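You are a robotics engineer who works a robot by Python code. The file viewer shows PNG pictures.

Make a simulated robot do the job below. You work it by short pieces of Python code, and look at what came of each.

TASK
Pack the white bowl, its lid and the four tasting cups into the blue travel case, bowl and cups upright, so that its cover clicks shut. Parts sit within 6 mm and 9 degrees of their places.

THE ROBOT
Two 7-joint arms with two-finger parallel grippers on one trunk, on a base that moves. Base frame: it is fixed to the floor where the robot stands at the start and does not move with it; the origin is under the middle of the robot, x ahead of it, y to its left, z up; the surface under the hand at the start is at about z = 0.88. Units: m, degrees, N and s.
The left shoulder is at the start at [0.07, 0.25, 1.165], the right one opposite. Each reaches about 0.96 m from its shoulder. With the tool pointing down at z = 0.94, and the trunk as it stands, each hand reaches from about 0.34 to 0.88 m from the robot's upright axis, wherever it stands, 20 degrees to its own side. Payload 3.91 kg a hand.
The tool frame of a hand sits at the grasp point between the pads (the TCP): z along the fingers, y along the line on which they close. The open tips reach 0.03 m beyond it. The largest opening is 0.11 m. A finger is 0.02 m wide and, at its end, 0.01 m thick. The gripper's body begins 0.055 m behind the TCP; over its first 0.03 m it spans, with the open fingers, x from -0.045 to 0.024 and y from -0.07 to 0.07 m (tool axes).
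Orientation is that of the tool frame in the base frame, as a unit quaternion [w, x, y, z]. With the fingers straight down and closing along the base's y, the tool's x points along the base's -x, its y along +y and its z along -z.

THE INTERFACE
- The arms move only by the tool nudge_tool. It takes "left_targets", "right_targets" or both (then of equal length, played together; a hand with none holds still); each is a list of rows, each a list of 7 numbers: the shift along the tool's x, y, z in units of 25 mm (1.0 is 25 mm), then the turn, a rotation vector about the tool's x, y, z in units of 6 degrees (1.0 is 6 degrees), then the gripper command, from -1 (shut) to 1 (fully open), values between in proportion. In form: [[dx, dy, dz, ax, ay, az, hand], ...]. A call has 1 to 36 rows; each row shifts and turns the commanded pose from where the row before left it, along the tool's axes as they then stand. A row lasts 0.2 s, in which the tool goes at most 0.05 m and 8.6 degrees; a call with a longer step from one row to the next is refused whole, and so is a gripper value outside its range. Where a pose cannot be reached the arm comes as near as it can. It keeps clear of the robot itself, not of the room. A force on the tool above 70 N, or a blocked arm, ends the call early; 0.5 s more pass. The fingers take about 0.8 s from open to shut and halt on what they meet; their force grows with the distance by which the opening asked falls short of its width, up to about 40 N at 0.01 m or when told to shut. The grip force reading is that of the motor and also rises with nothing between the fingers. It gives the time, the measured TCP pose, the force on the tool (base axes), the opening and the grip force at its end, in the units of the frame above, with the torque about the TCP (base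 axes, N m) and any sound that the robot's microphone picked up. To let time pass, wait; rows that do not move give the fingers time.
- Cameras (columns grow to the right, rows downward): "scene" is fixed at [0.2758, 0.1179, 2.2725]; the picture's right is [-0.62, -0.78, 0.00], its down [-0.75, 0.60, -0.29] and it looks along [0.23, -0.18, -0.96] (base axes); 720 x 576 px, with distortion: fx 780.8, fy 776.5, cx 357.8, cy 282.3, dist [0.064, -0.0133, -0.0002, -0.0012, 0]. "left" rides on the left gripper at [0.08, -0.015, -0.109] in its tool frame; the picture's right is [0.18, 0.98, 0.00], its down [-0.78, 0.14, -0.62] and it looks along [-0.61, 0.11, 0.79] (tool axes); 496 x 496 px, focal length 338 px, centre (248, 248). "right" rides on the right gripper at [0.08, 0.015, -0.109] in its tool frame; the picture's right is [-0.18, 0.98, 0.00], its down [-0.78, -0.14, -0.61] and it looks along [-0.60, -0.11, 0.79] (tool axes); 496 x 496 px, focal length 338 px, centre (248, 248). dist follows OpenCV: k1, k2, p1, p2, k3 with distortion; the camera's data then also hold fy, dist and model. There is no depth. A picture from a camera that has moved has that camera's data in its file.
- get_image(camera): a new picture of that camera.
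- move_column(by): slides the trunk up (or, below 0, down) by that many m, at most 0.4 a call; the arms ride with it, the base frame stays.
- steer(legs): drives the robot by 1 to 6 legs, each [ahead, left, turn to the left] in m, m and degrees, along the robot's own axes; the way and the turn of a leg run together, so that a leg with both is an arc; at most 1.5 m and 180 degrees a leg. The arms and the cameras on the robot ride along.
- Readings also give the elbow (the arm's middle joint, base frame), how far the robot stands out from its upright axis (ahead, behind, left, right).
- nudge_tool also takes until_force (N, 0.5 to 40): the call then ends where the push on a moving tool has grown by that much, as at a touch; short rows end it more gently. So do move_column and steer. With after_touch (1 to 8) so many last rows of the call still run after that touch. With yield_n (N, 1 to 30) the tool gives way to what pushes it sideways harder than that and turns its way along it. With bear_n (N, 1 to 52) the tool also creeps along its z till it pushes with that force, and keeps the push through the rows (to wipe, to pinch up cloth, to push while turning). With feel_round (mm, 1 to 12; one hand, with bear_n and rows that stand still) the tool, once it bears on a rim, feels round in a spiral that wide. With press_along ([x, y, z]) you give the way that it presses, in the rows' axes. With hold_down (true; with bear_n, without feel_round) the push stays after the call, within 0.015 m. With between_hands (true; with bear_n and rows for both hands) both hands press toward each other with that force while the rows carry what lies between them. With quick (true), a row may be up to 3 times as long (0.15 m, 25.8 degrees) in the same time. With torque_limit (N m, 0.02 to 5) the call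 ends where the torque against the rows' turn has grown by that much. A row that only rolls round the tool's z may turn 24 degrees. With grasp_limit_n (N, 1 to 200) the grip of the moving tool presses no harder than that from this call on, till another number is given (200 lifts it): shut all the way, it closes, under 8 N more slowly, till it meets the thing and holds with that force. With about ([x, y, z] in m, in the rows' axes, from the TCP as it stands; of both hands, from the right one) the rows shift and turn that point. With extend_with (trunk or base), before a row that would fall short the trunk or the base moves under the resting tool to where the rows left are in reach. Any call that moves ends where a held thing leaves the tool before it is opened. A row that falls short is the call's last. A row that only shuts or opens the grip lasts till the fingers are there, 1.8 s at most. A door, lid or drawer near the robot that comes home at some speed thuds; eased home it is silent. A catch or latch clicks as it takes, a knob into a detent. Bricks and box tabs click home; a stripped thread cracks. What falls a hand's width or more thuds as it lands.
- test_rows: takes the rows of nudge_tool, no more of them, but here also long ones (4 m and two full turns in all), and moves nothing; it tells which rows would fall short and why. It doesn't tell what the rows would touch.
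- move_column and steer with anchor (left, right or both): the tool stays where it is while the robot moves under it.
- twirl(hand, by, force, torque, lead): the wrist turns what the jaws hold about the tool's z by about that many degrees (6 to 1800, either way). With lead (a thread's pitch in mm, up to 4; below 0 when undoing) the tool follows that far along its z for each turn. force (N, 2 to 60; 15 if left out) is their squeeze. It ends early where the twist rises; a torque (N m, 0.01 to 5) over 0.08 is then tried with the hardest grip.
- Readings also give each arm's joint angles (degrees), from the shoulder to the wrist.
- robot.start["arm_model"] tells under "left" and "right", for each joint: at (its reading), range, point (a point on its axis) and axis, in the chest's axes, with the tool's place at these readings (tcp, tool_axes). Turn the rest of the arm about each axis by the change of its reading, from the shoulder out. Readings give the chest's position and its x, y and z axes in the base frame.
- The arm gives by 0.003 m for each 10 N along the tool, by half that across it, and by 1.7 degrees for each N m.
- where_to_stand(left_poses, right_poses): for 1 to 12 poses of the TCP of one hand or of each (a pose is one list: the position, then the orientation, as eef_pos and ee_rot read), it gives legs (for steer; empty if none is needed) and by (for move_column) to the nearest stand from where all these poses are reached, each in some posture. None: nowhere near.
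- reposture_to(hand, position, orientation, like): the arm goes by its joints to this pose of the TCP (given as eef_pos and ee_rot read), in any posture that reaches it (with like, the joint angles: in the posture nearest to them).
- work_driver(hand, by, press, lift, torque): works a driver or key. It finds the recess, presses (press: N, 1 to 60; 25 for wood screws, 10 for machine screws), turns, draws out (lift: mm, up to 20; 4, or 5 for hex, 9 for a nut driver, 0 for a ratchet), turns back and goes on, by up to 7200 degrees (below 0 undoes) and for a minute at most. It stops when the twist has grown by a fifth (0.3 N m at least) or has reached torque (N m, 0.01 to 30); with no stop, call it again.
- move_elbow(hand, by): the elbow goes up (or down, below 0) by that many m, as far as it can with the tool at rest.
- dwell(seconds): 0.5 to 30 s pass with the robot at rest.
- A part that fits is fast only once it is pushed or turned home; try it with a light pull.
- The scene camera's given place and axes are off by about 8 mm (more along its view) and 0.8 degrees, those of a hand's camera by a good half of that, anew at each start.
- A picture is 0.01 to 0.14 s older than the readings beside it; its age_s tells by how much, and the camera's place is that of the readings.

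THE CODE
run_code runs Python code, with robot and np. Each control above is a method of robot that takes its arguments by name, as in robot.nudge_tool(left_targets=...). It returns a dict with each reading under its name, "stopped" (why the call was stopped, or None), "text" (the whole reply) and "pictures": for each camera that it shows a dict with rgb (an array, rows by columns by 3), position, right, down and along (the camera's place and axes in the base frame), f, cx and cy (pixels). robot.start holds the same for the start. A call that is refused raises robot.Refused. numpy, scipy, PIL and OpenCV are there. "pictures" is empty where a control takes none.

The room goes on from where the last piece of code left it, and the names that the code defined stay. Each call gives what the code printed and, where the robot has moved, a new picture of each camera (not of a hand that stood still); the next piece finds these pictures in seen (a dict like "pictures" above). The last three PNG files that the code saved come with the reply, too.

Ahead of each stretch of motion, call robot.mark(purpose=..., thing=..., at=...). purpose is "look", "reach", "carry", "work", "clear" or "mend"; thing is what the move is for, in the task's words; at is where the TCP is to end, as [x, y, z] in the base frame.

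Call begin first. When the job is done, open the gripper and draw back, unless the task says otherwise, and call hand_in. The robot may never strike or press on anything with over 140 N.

Request:
begin()

```text
The code runs in /workdir/runs/start0.
clock: 0.0
left_eef_pos: [0.6071, 0.0486, 1.1473]
left_ee_rot: [-0.001, 0.0, 1.0, 0.001]
left_contact_force: [0.2, -0.4, -0.7]
left_moment: [0.03, -0.01, -0.02]
left_opening: 0.1098
left_gripper_force: 0.1
left_joint angles: [91.3, 17.3, -65.0, 85.1, 88.9, -115.3, 67.7]
left_elbow: [0.4581, 0.3508, 1.1827]
right_eef_pos: [0.3948, -0.4168, 1.1958]
right_ee_rot: [0.0, 0.0, 1.0, 0.0]
right_contact_force: [0.2, -0.2, -0.4]
right_moment: [-0.02, 0.03, 0.02]
right_opening: 0.11
right_gripper_force: 0.0
right_joint angles: [2.0, 113.6, 21.3, 119.3, -58.0, 96.9, -144.6]
right_elbow: [0.0827, -0.6143, 1.3326]
trunk travel left (down, up): [-0.6, 0.34]
robot x, y, heading: [0.002, -0.0003, -0.2]
stands out: [0.659, 0.29, 0.432, 0.701]
chest position: [0.0037, -0.0011, 1.1641]
chest axes: [[1.0, 0.0, -0.0033], [0.0, 1.0, 0.0014], [0.0033, -0.0014, 1.0]]
at 0 s; pictures: scene, right, left
```

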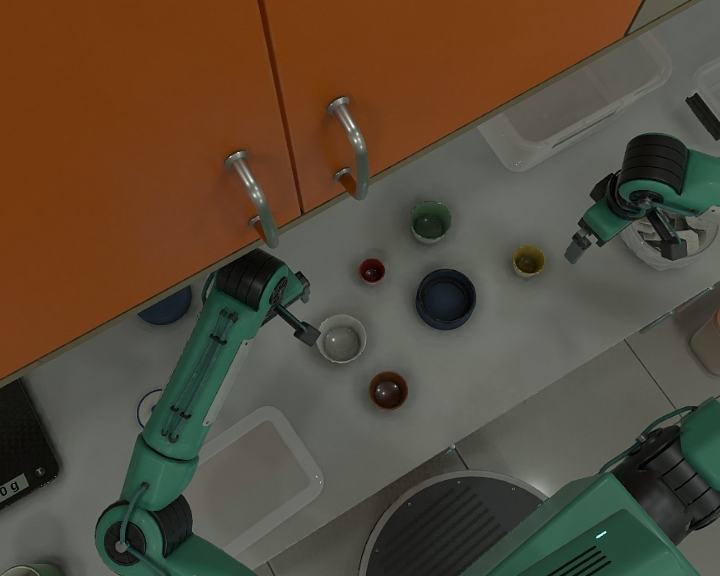

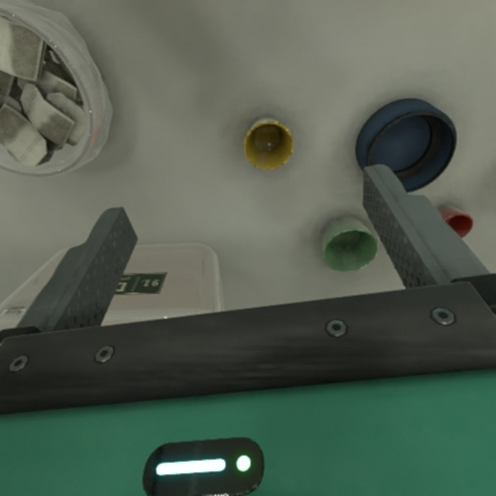

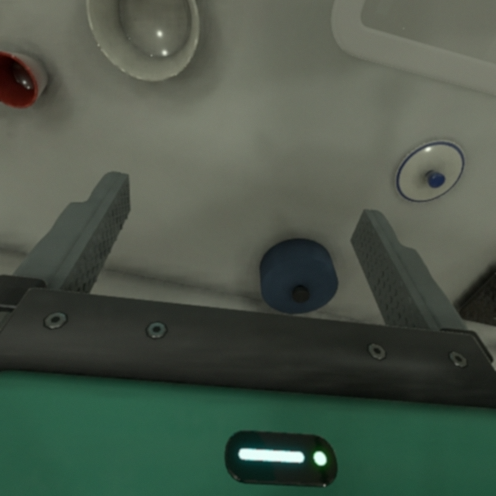

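```python
import cv2, numpy as np
from PIL import Image
S=robot.start
print(S.keys())
for k,v in S['pictures'].items():
    print(k,{a:(b if a!='rgb' else b.shape) for a,b in v.items()})
print(S['arm_model'])
def crop(p,box,scale,name,gain=1.0):
    im=p['rgb'][box[1]:box[3],box[0]:box[2]]
    im=np.clip(im.astype(float)*gain,0,255).astype(np.uint8)
    im=cv2.resize(im,None,fx=scale,fy=scale,interpolation=cv2.INTER_CUBIC)
    Image.fromarray(im).save(name)
P0=S['pictures']
crop(P0['scene'],(300,180,570,430),4,'a.png',1.5)
crop(P0['right'],(220,70,496,300),4,'b.png',1.5)
crop(P0['left'],(0,0,496,330),2.5,'c.png',1.5)
```

```text
dict_keys(['stopped', 'text', 'clock', 'left_eef_pos', 'left_ee_rot', 'left_contact_force', 'left_moment', 'left_opening', 'left_gripper_force', 'left_joint angles', 'left_elbow', 'right_eef_pos', 'right_ee_rot', 'right_contact_force', 'right_moment', 'right_opening', 'right_gripper_force', 'right_joint angles', 'right_elbow', 'trunk travel left (down, up)', 'robot x, y, heading', 'stands out', 'chest position', 'chest axes', 'pictures', 'arm_model'])
scene {'position': array([0.2758, 0.1179, 2.2725]), 'right': array([-0.623 , -0.7822,  0.    ]), 'down': array([-0.7485,  0.5961, -0.2906]), 'along': array([ 0.2273, -0.181 , -0.9568]), 'f': 780.8, 'cx': 357.8, 'cy': 282.3, 'fy': 776.5, 'dist': array([ 0.064 , -0.0133, -0.0002, -0.0012,  0.    ]), 'model': 'radial', 'age_s': 0.03, 'rgb': (576, 720, 3)}
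right {'position': array([ 0.3146, -0.4027,  1.3051]), 'right': array([0.1778, 0.9841, 0.0019]), 'down': array([ 0.7761, -0.1414,  0.6145]), 'along': array([ 0.605 , -0.1078, -0.7889]), 'f': 338.3, 'cx': 248.0, 'cy': 248.0, 'age_s': 0.04, 'rgb': (496, 496, 3)}
left {'position': array([0.5264, 0.0333, 1.2565]), 'right': array([-0.1774,  0.9841,  0.0018]), 'down': array([0.7766, 0.1389, 0.6145]), 'along': array([ 0.6046,  0.1105, -0.7888]), 'f': 338.3, 'cx': 248.0, 'cy': 248.0, 'age_s': 0.037, 'rgb': (496, 496, 3)}
{'left': {'at': [91.26, 17.33, -65.05, 85.06, 88.87, -115.27, 67.74], 'range': [[-66.0, 170.0], [-23.0, 147.0], [-147.0, 147.0], [2.0, 144.0], [-164.0, 164.0], [-115.0, 115.0], [-172.0, 172.0]], 'point': [[0.0661, 0.176, 0.0003], [0.0661, 0.2516, 0.0002], [0.1806, 0.2873, 0.0031], [0.453, 0.3535, 0.0183], [0.5119, 0.2619, 0.069], [0.5976, 0.0516, 0.1772], [0.5979, 0.0515, 0.1222]], 'axis': [[0.0, -1.0, 0.0014], [-0.0253, 0.0014, 0.9997], [-0.9543, -0.298, -0.0238], [0.1486, -0.4039, -0.9026], [-0.3405, 0.8361, -0.4302], [-0.9253, -0.3792, -0.0045], [-0.0055, 0.0017, 1.0]], 'slides': [False, False, False, False, False, False, False], 'tcp': [0.5986, 0.0512, -0.0128], 'tool_axes': [[-1.0, -0.0004, -0.0055], [-0.0004, 1.0, -0.0017], [0.0055, -0.0017, -1.0]]}, 'right': {'at': [1.97, 113.57, 21.32, 119.35, -58.01, 96.92, -144.56], 'range': [[-66.0, 170.0], [-23.0, 147.0], [-147.0, 147.0], [2.0, 144.0], [-164.0, 164.0], [-115.0, 115.0], [-172.0, 172.0]], 'point': [[0.0661, -0.1728, 0.0008], [0.0661, -0.2484, 0.0009], [0.0643, -0.3583, 0.049], [0.0784, -0.6119, 0.1686], [0.1828, -0.5582, 0.1939], [0.3861, -0.4133, 0.2252], [0.3864, -0.4134, 0.1702]], 'axis': [[0.0, -1.0, 0.0014], [-0.9993, 0.0, -0.0378], [-0.0151, -0.9161, 0.4008], [-0.3956, 0.3736, 0.839], [0.8079, 0.5761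, 0.1244], [-0.5801, 0.8145, -0.0048], [0.0059, -0.0016, -1.0]], 'slides': [False, False, False, False, False, False, False], 'tcp': [0.3872, -0.4136, 0.0352], 'tool_axes': [[-1.0, -0.0004, -0.0059], [-0.0004, 1.0, -0.0016], [0.0059, -0.0016, -1.0]]}}
at 0 s; pictures: a.png, b.png, c.png
```

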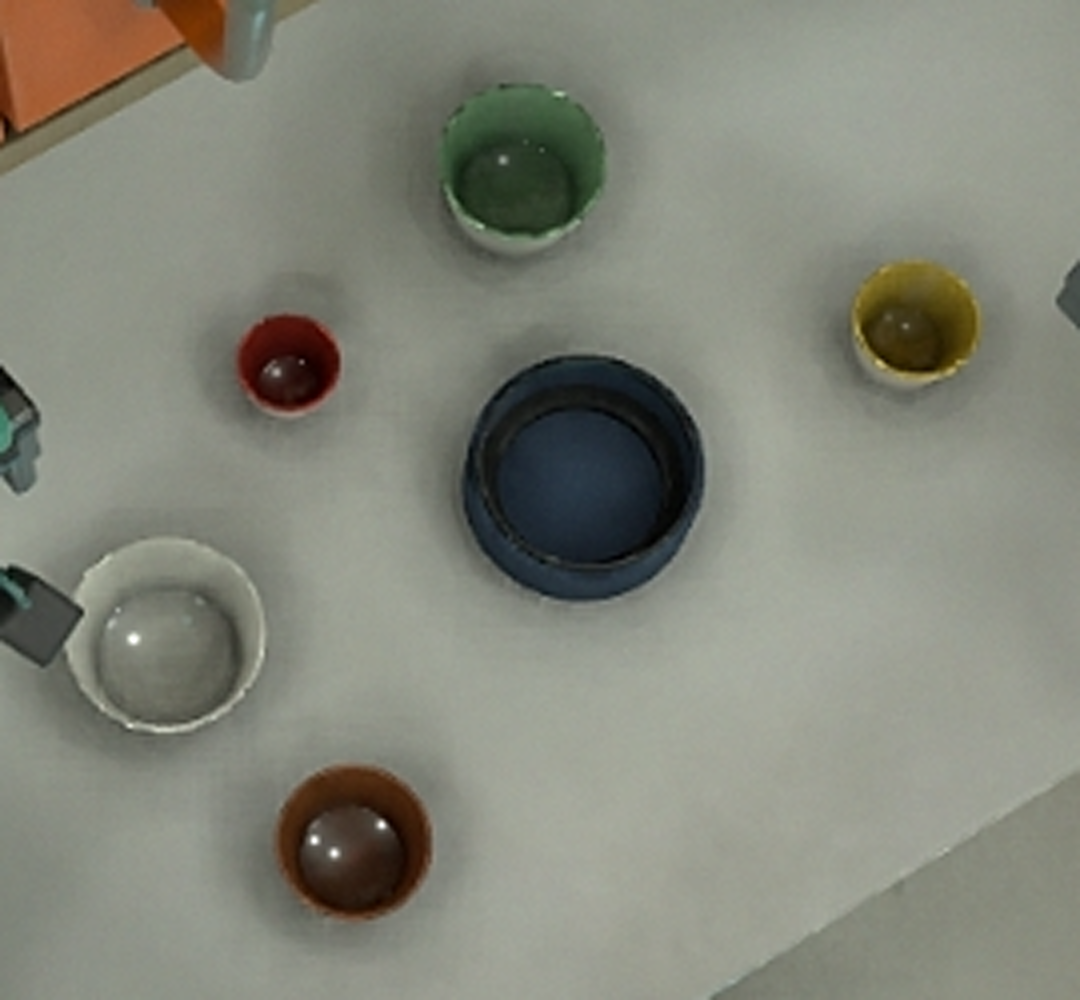

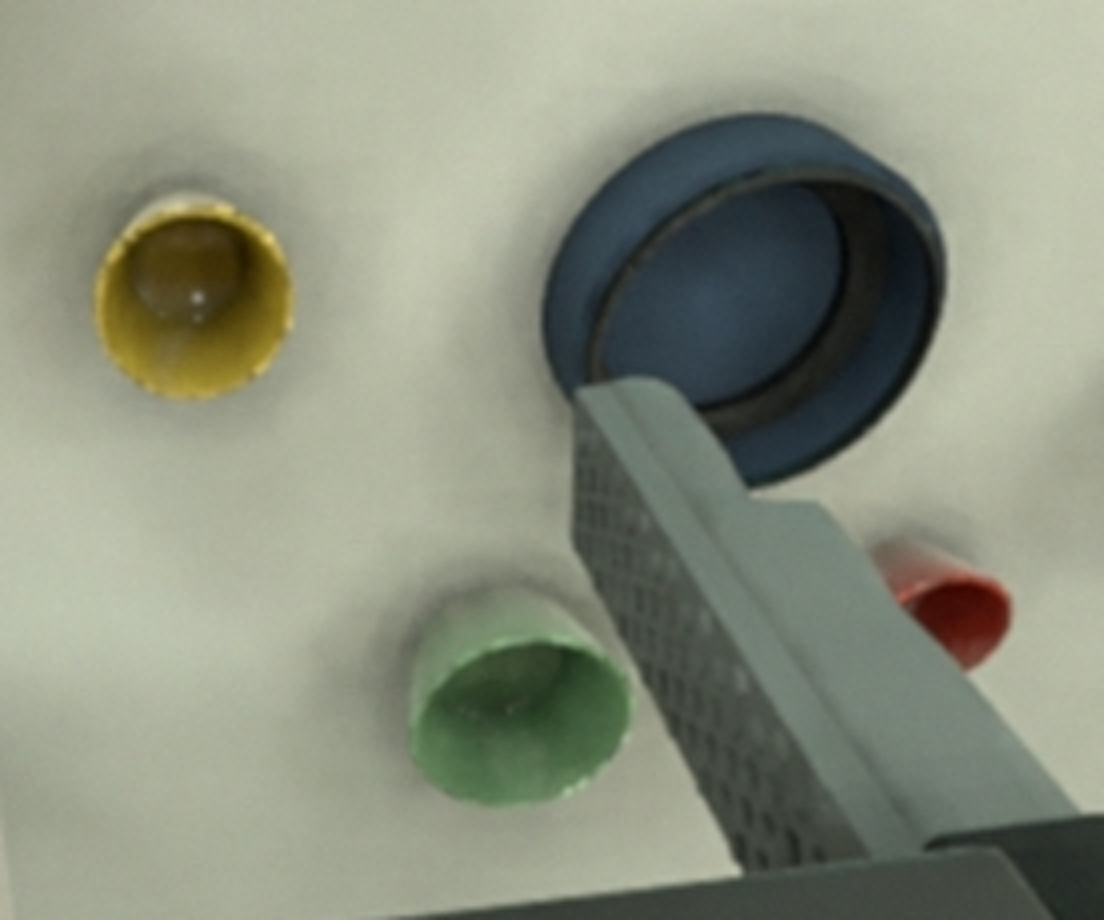

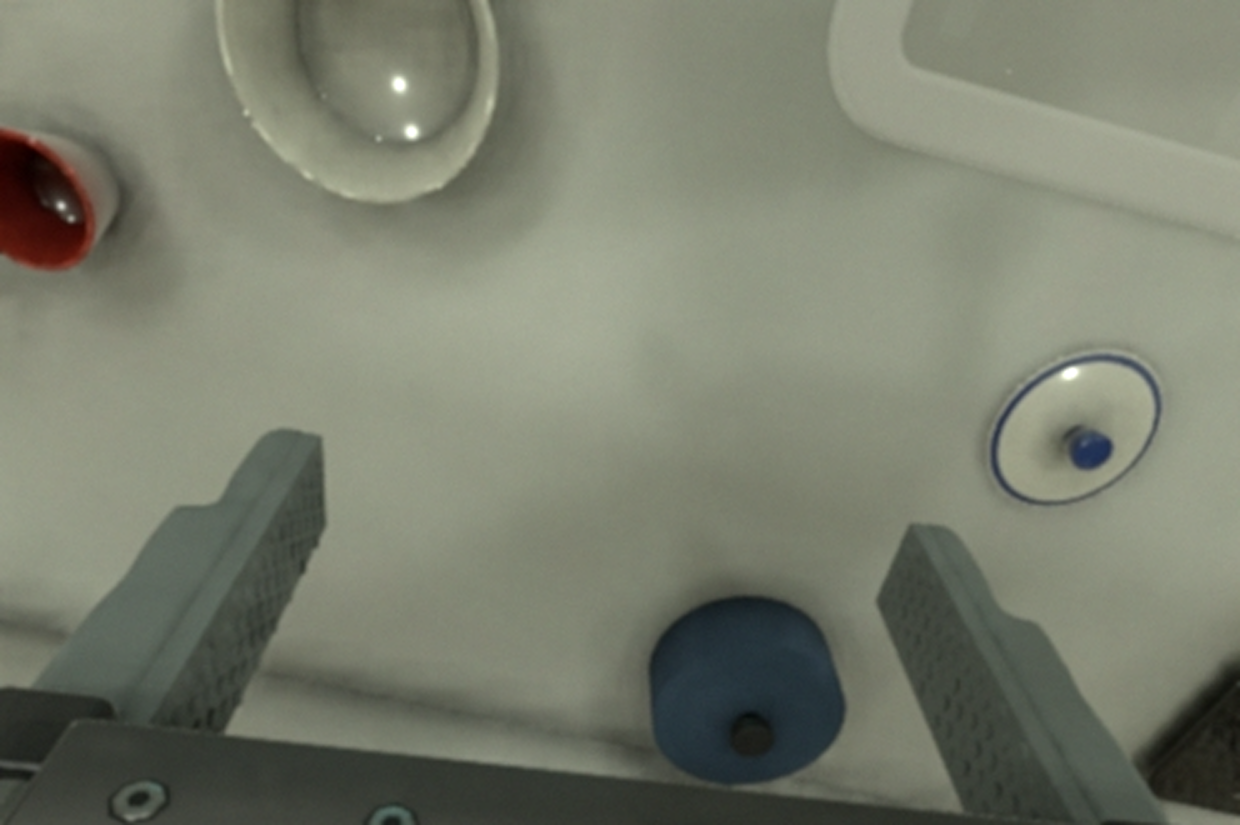

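```python
from scipy.spatial.transform import Rotation as Rot
from scipy.optimize import least_squares
def camR(p):
    R=np.array([p['right'],p['down'],p['along']])
    u,s,vt=np.linalg.svd(R); return u@vt
def Kd(p):
    K=np.array([[p['f'],0,p['cx']],[0,p.get('fy',p['f']),p['cy']],[0,0,1.]])
    d=np.array(p.get('dist',np.zeros(5)),float)
    return K,d
def proj(p,X):
    X=np.atleast_2d(np.array(X,float))
    Xc=(X-p['position'])@camR(p).T
    K,d=Kd(p)
    uv,_=cv2.projectPoints(Xc,np.zeros(3),np.zeros(3),K,d)
    return uv[:,0,:]
def ray(p,uv):
    uv=np.atleast_2d(np.array(uv,float))
    K,d=Kd(p)
    n=cv2.undistortPoints(uv[:,None,:],K,d)[:,0,:]
    r=np.c_[n,np.ones(len(n))]@camR(p)
    return r/np.linalg.norm(r,axis=1)[:,None]
def onz(p,uv,z):
    r=ray(p,uv); t=(z-p['position'][2])/r[:,2]
    return p['position']+r*t[:,None]
def tri(obs):
    A=np.zeros((3,3));b=np.zeros(3)
    for p,uv in obs:
        r=ray(p,uv)[0];M=np.eye(3)-np.outer(r,r);A+=M;b+=M@p['position']
    X=np.linalg.solve(A,b)
    return X,[np.round(proj(p,X)[0]-uv,1) for p,uv in obs]
def uncrop(pts,box,s):
    pts=np.atleast_2d(np.array(pts,float))
    return (pts+0.5)/s-0.5+np.array(box[:2])
def circfit(P):
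    A=np.c_[2*P[:,:2],np.ones(len(P))];b=(P[:,:2]**2).sum(1)
    c=np.linalg.lstsq(A,b,rcond=None)[0]
    r=np.sqrt(c[2]+c[0]**2+c[1]**2)
    return c[:2],r,np.std(np.linalg.norm(P[:,:2]-c[:2],axis=1))
sb=(300,180);rb=(220,70)
sc={'green':[(440,160),(523,85),(606,160),(523,238),(465,105),(582,107),(582,215),(465,215)],
'yellow':[(853,318),(917,260),(980,320),(917,378),(872,278),(962,278),(962,362)],
'red':[(237,362),(289,313),(341,362),(289,412)],
'brown':[(276,840),(354,764),(432,840),(354,918)],
'bowl':[(66,635),(166,537),(267,635),(166,733)],
'case':[(471,463),(588,354),(704,463),(588,571)]}
rc={'yellow':[(96,302),(195,202),(294,298),(190,401)],
'green':[(412,735),(530,638),(632,705),(505,806),(450,665),(600,660),(590,783)],
'case':[(587,355),(790,168),(945,265),(750,489),(680,215),(880,190),(880,405)],
}
for z in [0.88,0.9,0.91,0.92,0.93,0.94]:
    print('z',z)
    for k in sc:
        c,r,e=circfit(onz(P0['scene'],uncrop(sc[k],sb,4),z))
        s=f"  {k} {c.round(4)} D {2*r:.4f} e {e:.4f}"
        if k in rc:
            c,r,e=circfit(onz(P0['right'],uncrop(rc[k],rb,4),z))
            s+=f" | right {c.round(4)} D {2*r:.4f} e {e:.4f}"
        print(s)
crop(P0['scene'],(100,250,260,460),5,'a.png',1.5)
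crop(P0['left'],(240,120,496,330),5,'b.png',1.7)
crop(P0['scene'],(0,0,720,576),2,'c.png',1.4)
```

```text
z 0.88
  green [ 0.6185 -0.3321] D 0.0790 e 0.0003 | right [ 0.6769 -0.3015] D 0.0872 e 0.0013
  yellow [ 0.442  -0.4251] D 0.0587 e 0.0005 | right [ 0.4814 -0.4054] D 0.0648 e 0.0005
  red [ 0.6088 -0.181 ] D 0.0488 e 0.0001
  brown [ 0.415  -0.0623] D 0.0694 e 0.0001
  bowl [ 0.5417 -0.0553] D 0.0917 e 0.0001
  case [ 0.4849 -0.2588] D 0.1065 e 0.0007 | right [ 0.5262 -0.225 ] D 0.1102 e 0.0014
z 0.9
  green [ 0.6135 -0.3257] D 0.0778 e 0.0003 | right [ 0.6598 -0.3062] D 0.0831 e 0.0013
  yellow [ 0.4397 -0.4173] D 0.0579 e 0.0005 | right [ 0.4735 -0.4052] D 0.0618 e 0.0005
  red [ 0.604  -0.1767] D 0.0481 e 0.0001
  brown [ 0.413  -0.0597] D 0.0685 e 0.0001
  bowl [ 0.5379 -0.0528] D 0.0904 e 0.0001
  case [ 0.4819 -0.2533] D 0.1050 e 0.0007 | right [ 0.5163 -0.2334] D 0.1050 e 0.0014
z 0.91
  green [ 0.6111 -0.3224] D 0.0773 e 0.0003 | right [ 0.6513 -0.3086] D 0.0811 e 0.0012
  yellow [ 0.4385 -0.4134] D 0.0574 e 0.0005 | right [ 0.4696 -0.4052] D 0.0602 e 0.0005
  red [ 0.6016 -0.1746] D 0.0478 e 0.0001
  brown [ 0.412  -0.0584] D 0.0680 e 0.0001
  bowl [ 0.536  -0.0516] D 0.0897 e 0.0001
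  case [ 0.4804 -0.2506] D 0.1042 e 0.0006 | right [ 0.5113 -0.2376] D 0.1024 e 0.0013
z 0.92
  green [ 0.6086 -0.3192] D 0.0767 e 0.0003 | right [ 0.6428 -0.311 ] D 0.0790 e 0.0012
  yellow [ 0.4373 -0.4095] D 0.0570 e 0.0005 | right [ 0.4657 -0.4051] D 0.0587 e 0.0005
  red [ 0.5993 -0.1724] D 0.0474 e 0.0001
  brown [ 0.411  -0.0571] D 0.0675 e 0.0001
  bowl [ 0.5341 -0.0503] D 0.0891 e 0.0001
  case [ 0.4789 -0.2479] D 0.1035 e 0.0006 | right [ 0.5063 -0.2417] D 0.0998 e 0.0013
z 0.93
  green [ 0.6062 -0.316 ] D 0.0761 e 0.0003 | right [ 0.6343 -0.3134] D 0.0770 e 0.0012
  yellow [ 0.4361 -0.4056] D 0.0566 e 0.0005 | right [ 0.4618 -0.4051] D 0.0572 e 0.0004
  red [ 0.5969 -0.1703] D 0.0471 e 0.0001
  brown [ 0.41   -0.0558] D 0.0670 e 0.0001
  bowl [ 0.5322 -0.0491] D 0.0884 e 0.0001
  case [ 0.4774 -0.2452] D 0.1027 e 0.0006 | right [ 0.5013 -0.2459] D 0.0972 e 0.0013
z 0.94
  green [ 0.6037 -0.3127] D 0.0756 e 0.0003 | right [ 0.6257 -0.3157] D 0.0749 e 0.0011
  yellow [ 0.4349 -0.4017] D 0.0562 e 0.0005 | right [ 0.4578 -0.405 ] D 0.0557 e 0.0004
  red [ 0.5945 -0.1681] D 0.0467 e 0.0001
  brown [ 0.409  -0.0545] D 0.0665 e 0.0001
  bowl [ 0.5302 -0.0478] D 0.0878 e 0.0001
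  case [ 0.4759 -0.2425] D 0.1019 e 0.0006 | right [ 0.4964 -0.2501] D 0.0946 e 0.0012
at 0 s; pictures: a.png, b.png, c.png
```

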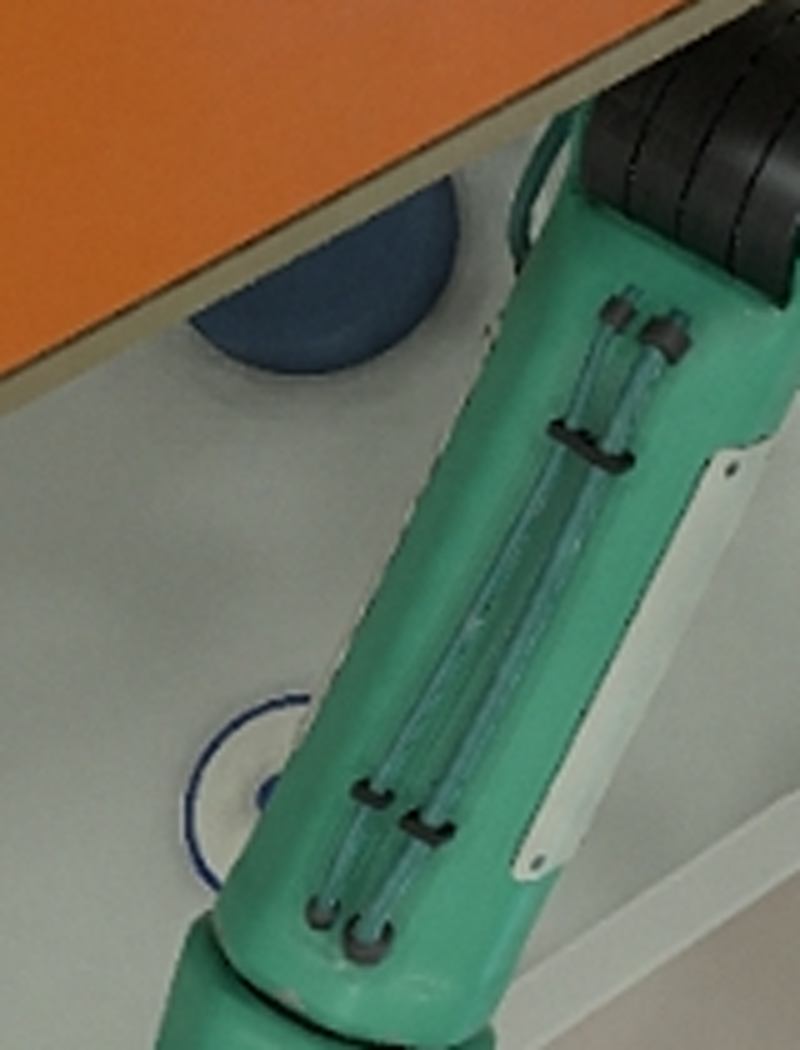

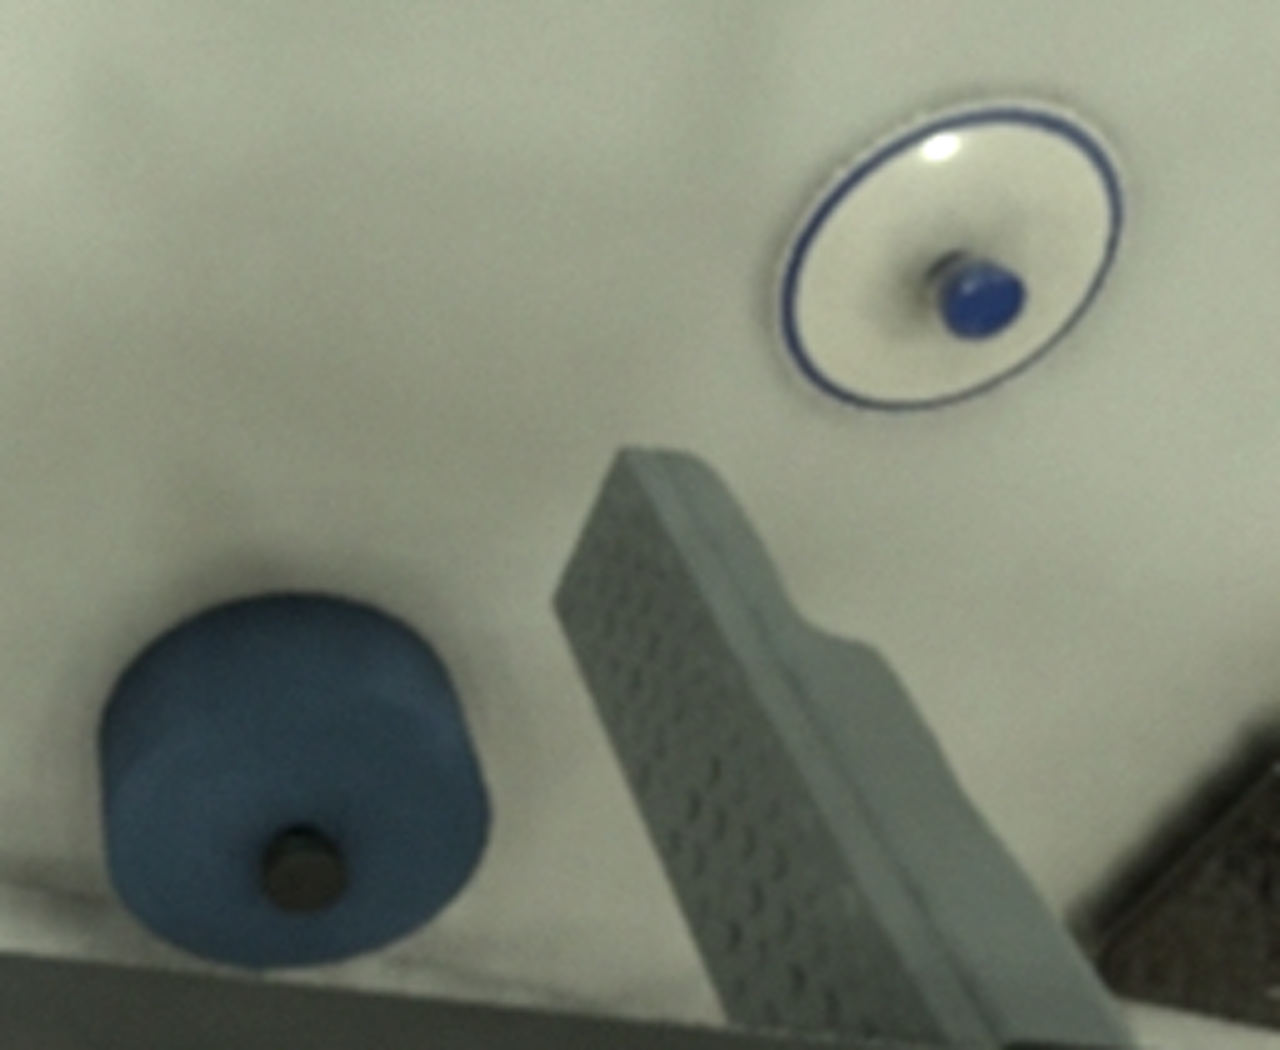

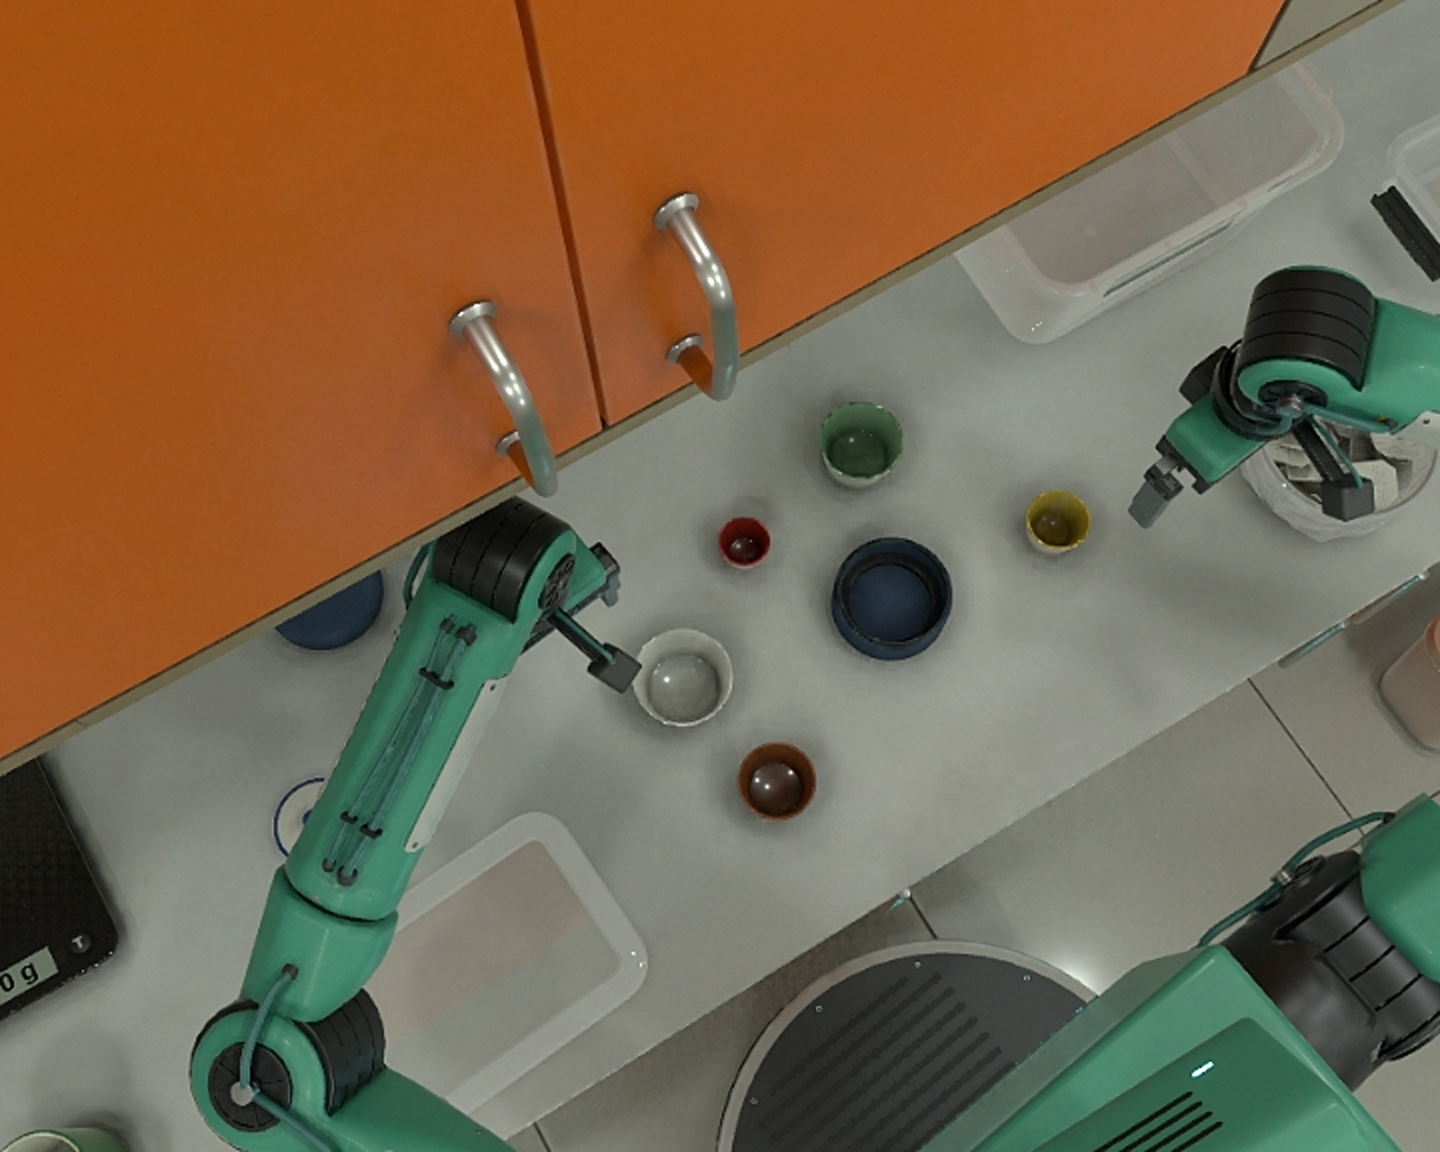

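```python
def circle3(c,r,z,n=90):
    a=np.linspace(0,2*np.pi,n,endpoint=False)
    return np.c_[c[0]+r*np.cos(a),c[1]+r*np.sin(a),np.full(n,z)]
def overlay(p,box,s,name,circs=(),pts=(),gain=1.5,gamma=1.0):
    im=p['rgb'][box[1]:box[3],box[0]:box[2]].astype(float)/255
    im=(np.clip((im**gamma)*gain,0,1)*255).astype(np.uint8)
    im=cv2.resize(im,None,fx=s,fy=s,interpolation=cv2.INTER_CUBIC)
    cols=[(255,0,0),(0,255,0),(255,255,0),(0,255,255),(255,0,255),(255,128,0)]
    for i,C in enumerate(circs):
        uv=(proj(p,C)-np.array(box[:2])+0.5)*s-0.5
        for q in uv:
            if np.all(np.abs(q)<5000): cv2.circle(im,(int(round(q[0])),int(round(q[1]))),1,cols[i%6],-1)
    for q in pts:
        q=(np.array(q)-np.array(box[:2])+0.5)*s-0.5
        cv2.circle(im,(int(round(q[0])),int(round(q[1]))),2,(255,255,255),-1)
    Image.fromarray(im).save(name)
L=P0['left'];lb=(240,120)
cov_base=[(99,730),(120,672),(180,620),(290,591),(380,612),(435,660)]
cov_top=[(104,850),(130,915),(200,958),(290,966),(390,937),(460,882),(491,815),(470,750),(110,790)]
print('cover base',circfit(onz(L,uncrop(cov_base,lb,5),0.88)))
for z in [0.92,0.93,0.94,0.95,0.96]:
    print(z,'top',circfit(onz(L,uncrop(cov_top,lb,5),z)))
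kn=[(260,873),(302,833),(347,873),(302,915)]
for z in [0.95,0.96,0.97,0.98]:
    print(z,'knob',circfit(onz(L,uncrop(kn,lb,5),z)))
lid=[(776,300),(800,215),(880,135),(1000,99),(1090,125),(1127,210),(1080,315),(990,387),(900,411),(815,385)]
print('lid',circfit(onz(L,uncrop(lid,lb,5),0.883)))
lk=[(941,305),(985,265),(1026,295),(975,340)]
for z in [0.895,0.90,0.905,0.91,0.915]:
    print(z,'lidknob',circfit(onz(L,uncrop(lk,lb,5),z)))
# counter edge, cabinet edge
print(onz(P0['scene'],[(268,562),(452,444),(712,287)],0.88))
for z in [1.4,1.45,1.5]: print(onz(P0['scene'],[(0,385),(300,218),(625,38)],z))
print('wall',onz(L,[(0,245),(130,278),(250,300)],0.88))
overlay(P0['right'],(340,85,470,205),8,'a.png',gain=1.6,gamma=0.6)
overlay(P0['scene'],(405,255,490,340),12,'b.png',gain=1.6,gamma=0.6)
overlay(L,(245,225,350,325),10,'c.png',gain=1.8,gamma=0.7)
```

```text
cover base (array([0.83627727, 0.15927231]), np.float64(0.051475216687431304), np.float64(0.0001457049242893006))
0.92 top (array([0.83894209, 0.16065338]), np.float64(0.05370919454962313), np.float64(0.0009520163477685371))
0.93 top (array([0.82965407, 0.15686874]), np.float64(0.05211308178441536), np.float64(0.0009237246286669704))
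0.94 top (array([0.82036604, 0.15308409]), np.float64(0.05051696901918686), np.float64(0.0008954329095653733))
0.95 top (array([0.81107801, 0.14929944]), np.float64(0.048920856253966874), np.float64(0.0008671411904637648))
0.96 top (array([0.80178999, 0.14551479]), np.float64(0.047324743488756746), np.float64(0.0008388494713621752))
0.95 knob (array([0.8242919, 0.1558242]), np.float64(0.013271269402807139), np.float64(0.0019188985760160097))
0.96 knob (array([0.81457275, 0.15182667]), np.float64(0.012838275295036469), np.float64(0.0018562917709256557))
0.97 knob (array([0.8048536 , 0.14782914]), np.float64(0.012405281187292045), np.float64(0.001793684965835525))
0.98 knob (array([0.79513445, 0.14383161]), np.float64(0.011972287079543537), np.float64(0.0017310781607454333))
lid (array([0.66184588, 0.27767611]), np.float64(0.039950665960276105), np.float64(0.00036624184058810325))
0.895 lidknob (array([0.6652707 , 0.28322503]), np.float64(0.009767475073654627), np.float64(0.00012971292572297046))
0.9 lidknob (array([0.66334995, 0.27976825]), np.float64(0.009632378599617825), np.float64(0.00012791883269775168))
0.905 lidknob (array([0.66142919, 0.27631147]), np.float64(0.009497282125575202), np.float64(0.00012612473967254235))
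0.91 lidknob (array([0.65950843, 0.27285469]), np.float64(0.009362185651534662), np.float64(0.0001243306466473048))
0.915 lidknob (array([0.65758768, 0.26939792]), np.float64(0.009227089177455683), np.float64(0.00012253655362206325))
[[ 0.31645866  0.27659433  0.88      ]
 [ 0.27167381 -0.08937729  0.88      ]
 [ 0.19327646 -0.64983831  0.88      ]]
[[ 0.636238    0.33703389  1.4       ]
 [ 0.58941033 -0.04344872  1.4       ]
 [ 0.52665293 -0.51737009  1.4       ]]
[[ 0.61558252  0.32447607  1.45      ]
 [ 0.57143839 -0.03420238  1.45      ]
 [ 0.51227741 -0.48096493  1.45      ]]
[[ 0.59492705  0.31191826  1.5       ]
 [ 0.55346645 -0.02495603  1.5       ]
 [ 0.49790188 -0.44455976  1.5       ]]
wall [[ 0.87076766 -0.2564      0.88      ]
 [ 0.90305728 -0.07964655  0.88      ]
 [ 0.91834039  0.1079191   0.88      ]]
at 0 s; pictures: a.png, b.png, c.png
```

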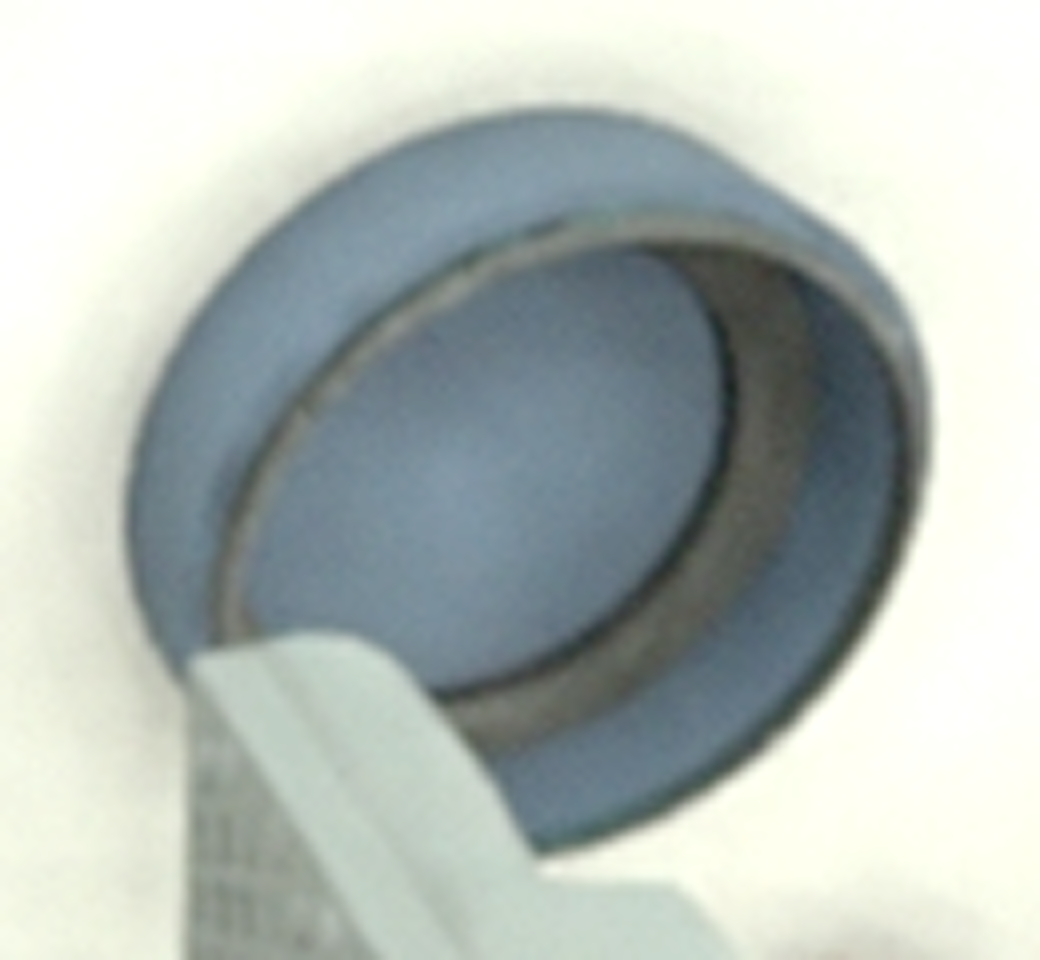

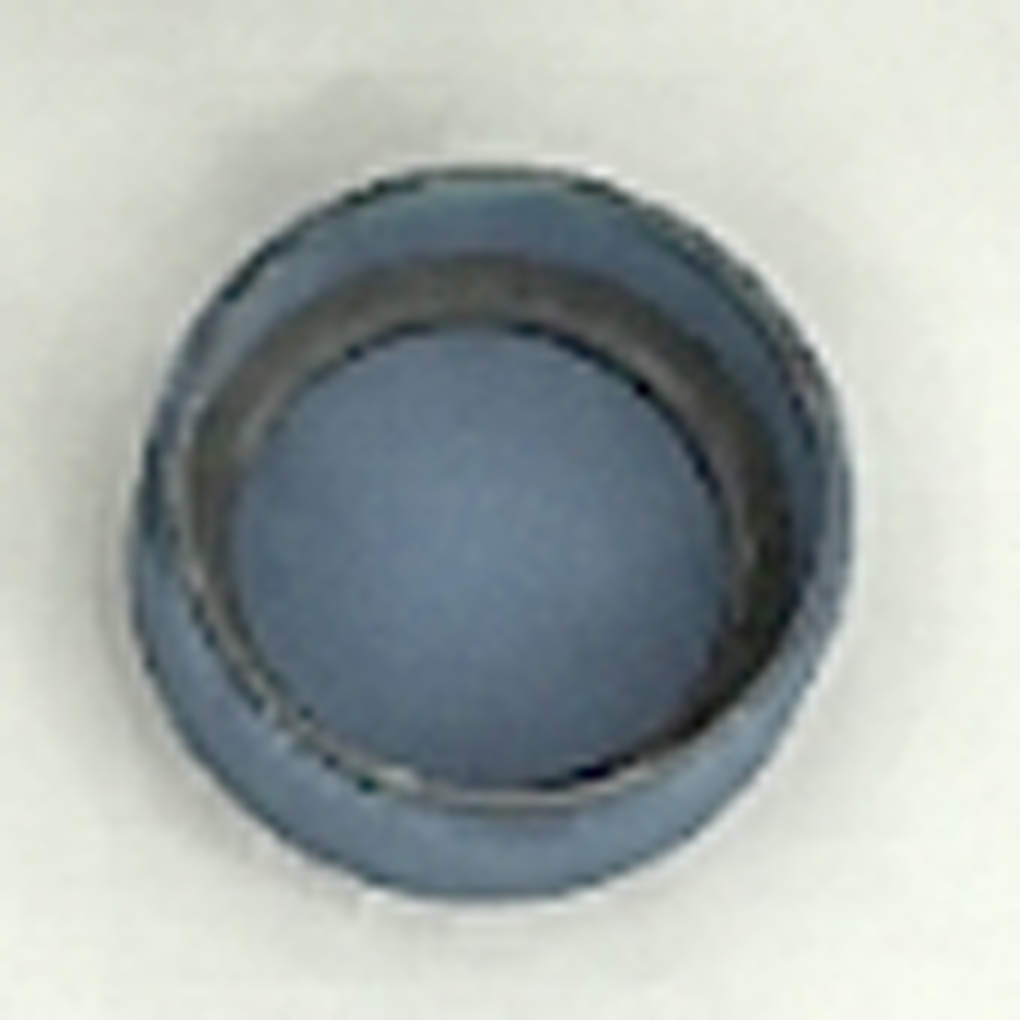

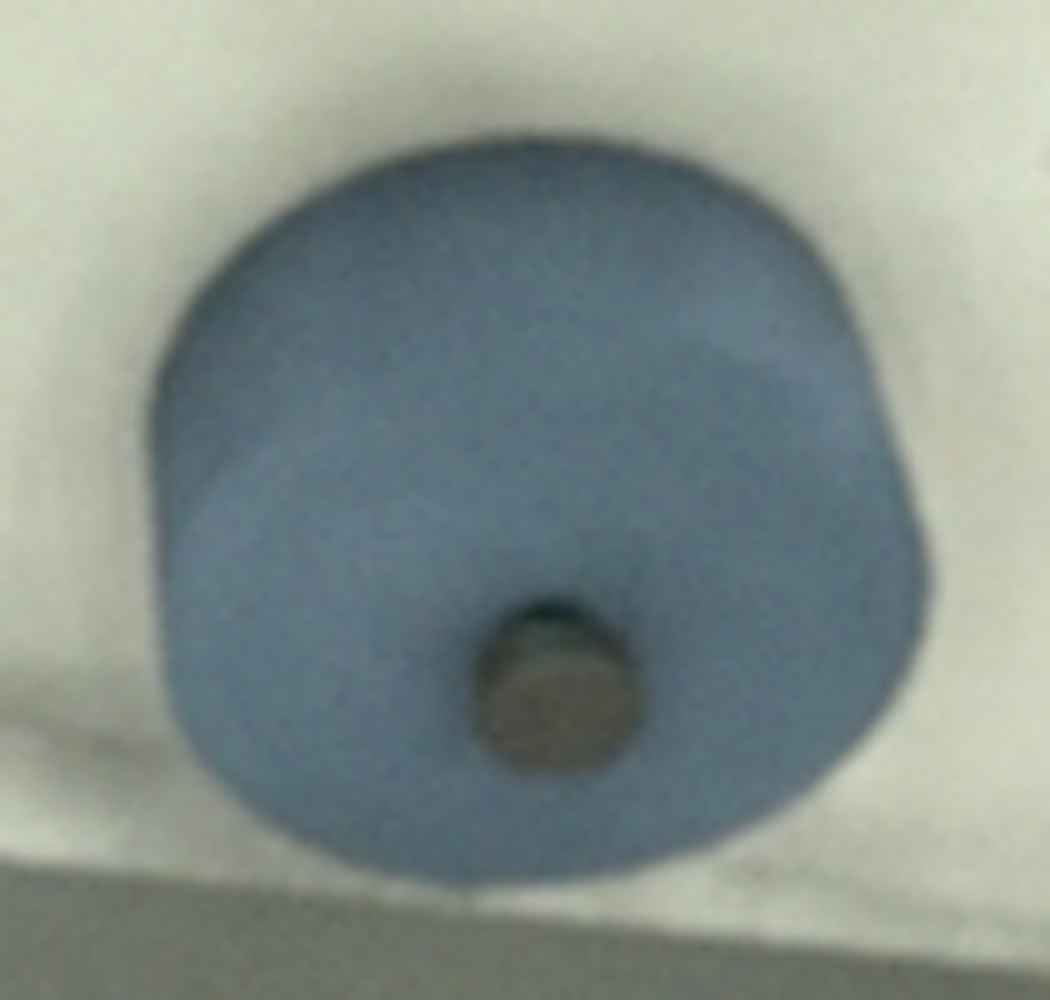

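```python
overlay(P0['left'],(0,0,210,120),6,'a.png',gain=1.6,gamma=1.0)
overlay(P0['right'],(235,105,305,180),12,'b.png',gain=1.4,gamma=1.0)
overlay(P0['right'],(310,195,485,280),7,'c.png',gain=1.4,gamma=1.0)
```

```text
at 0 s; pictures: a.png, b.png, c.png
```

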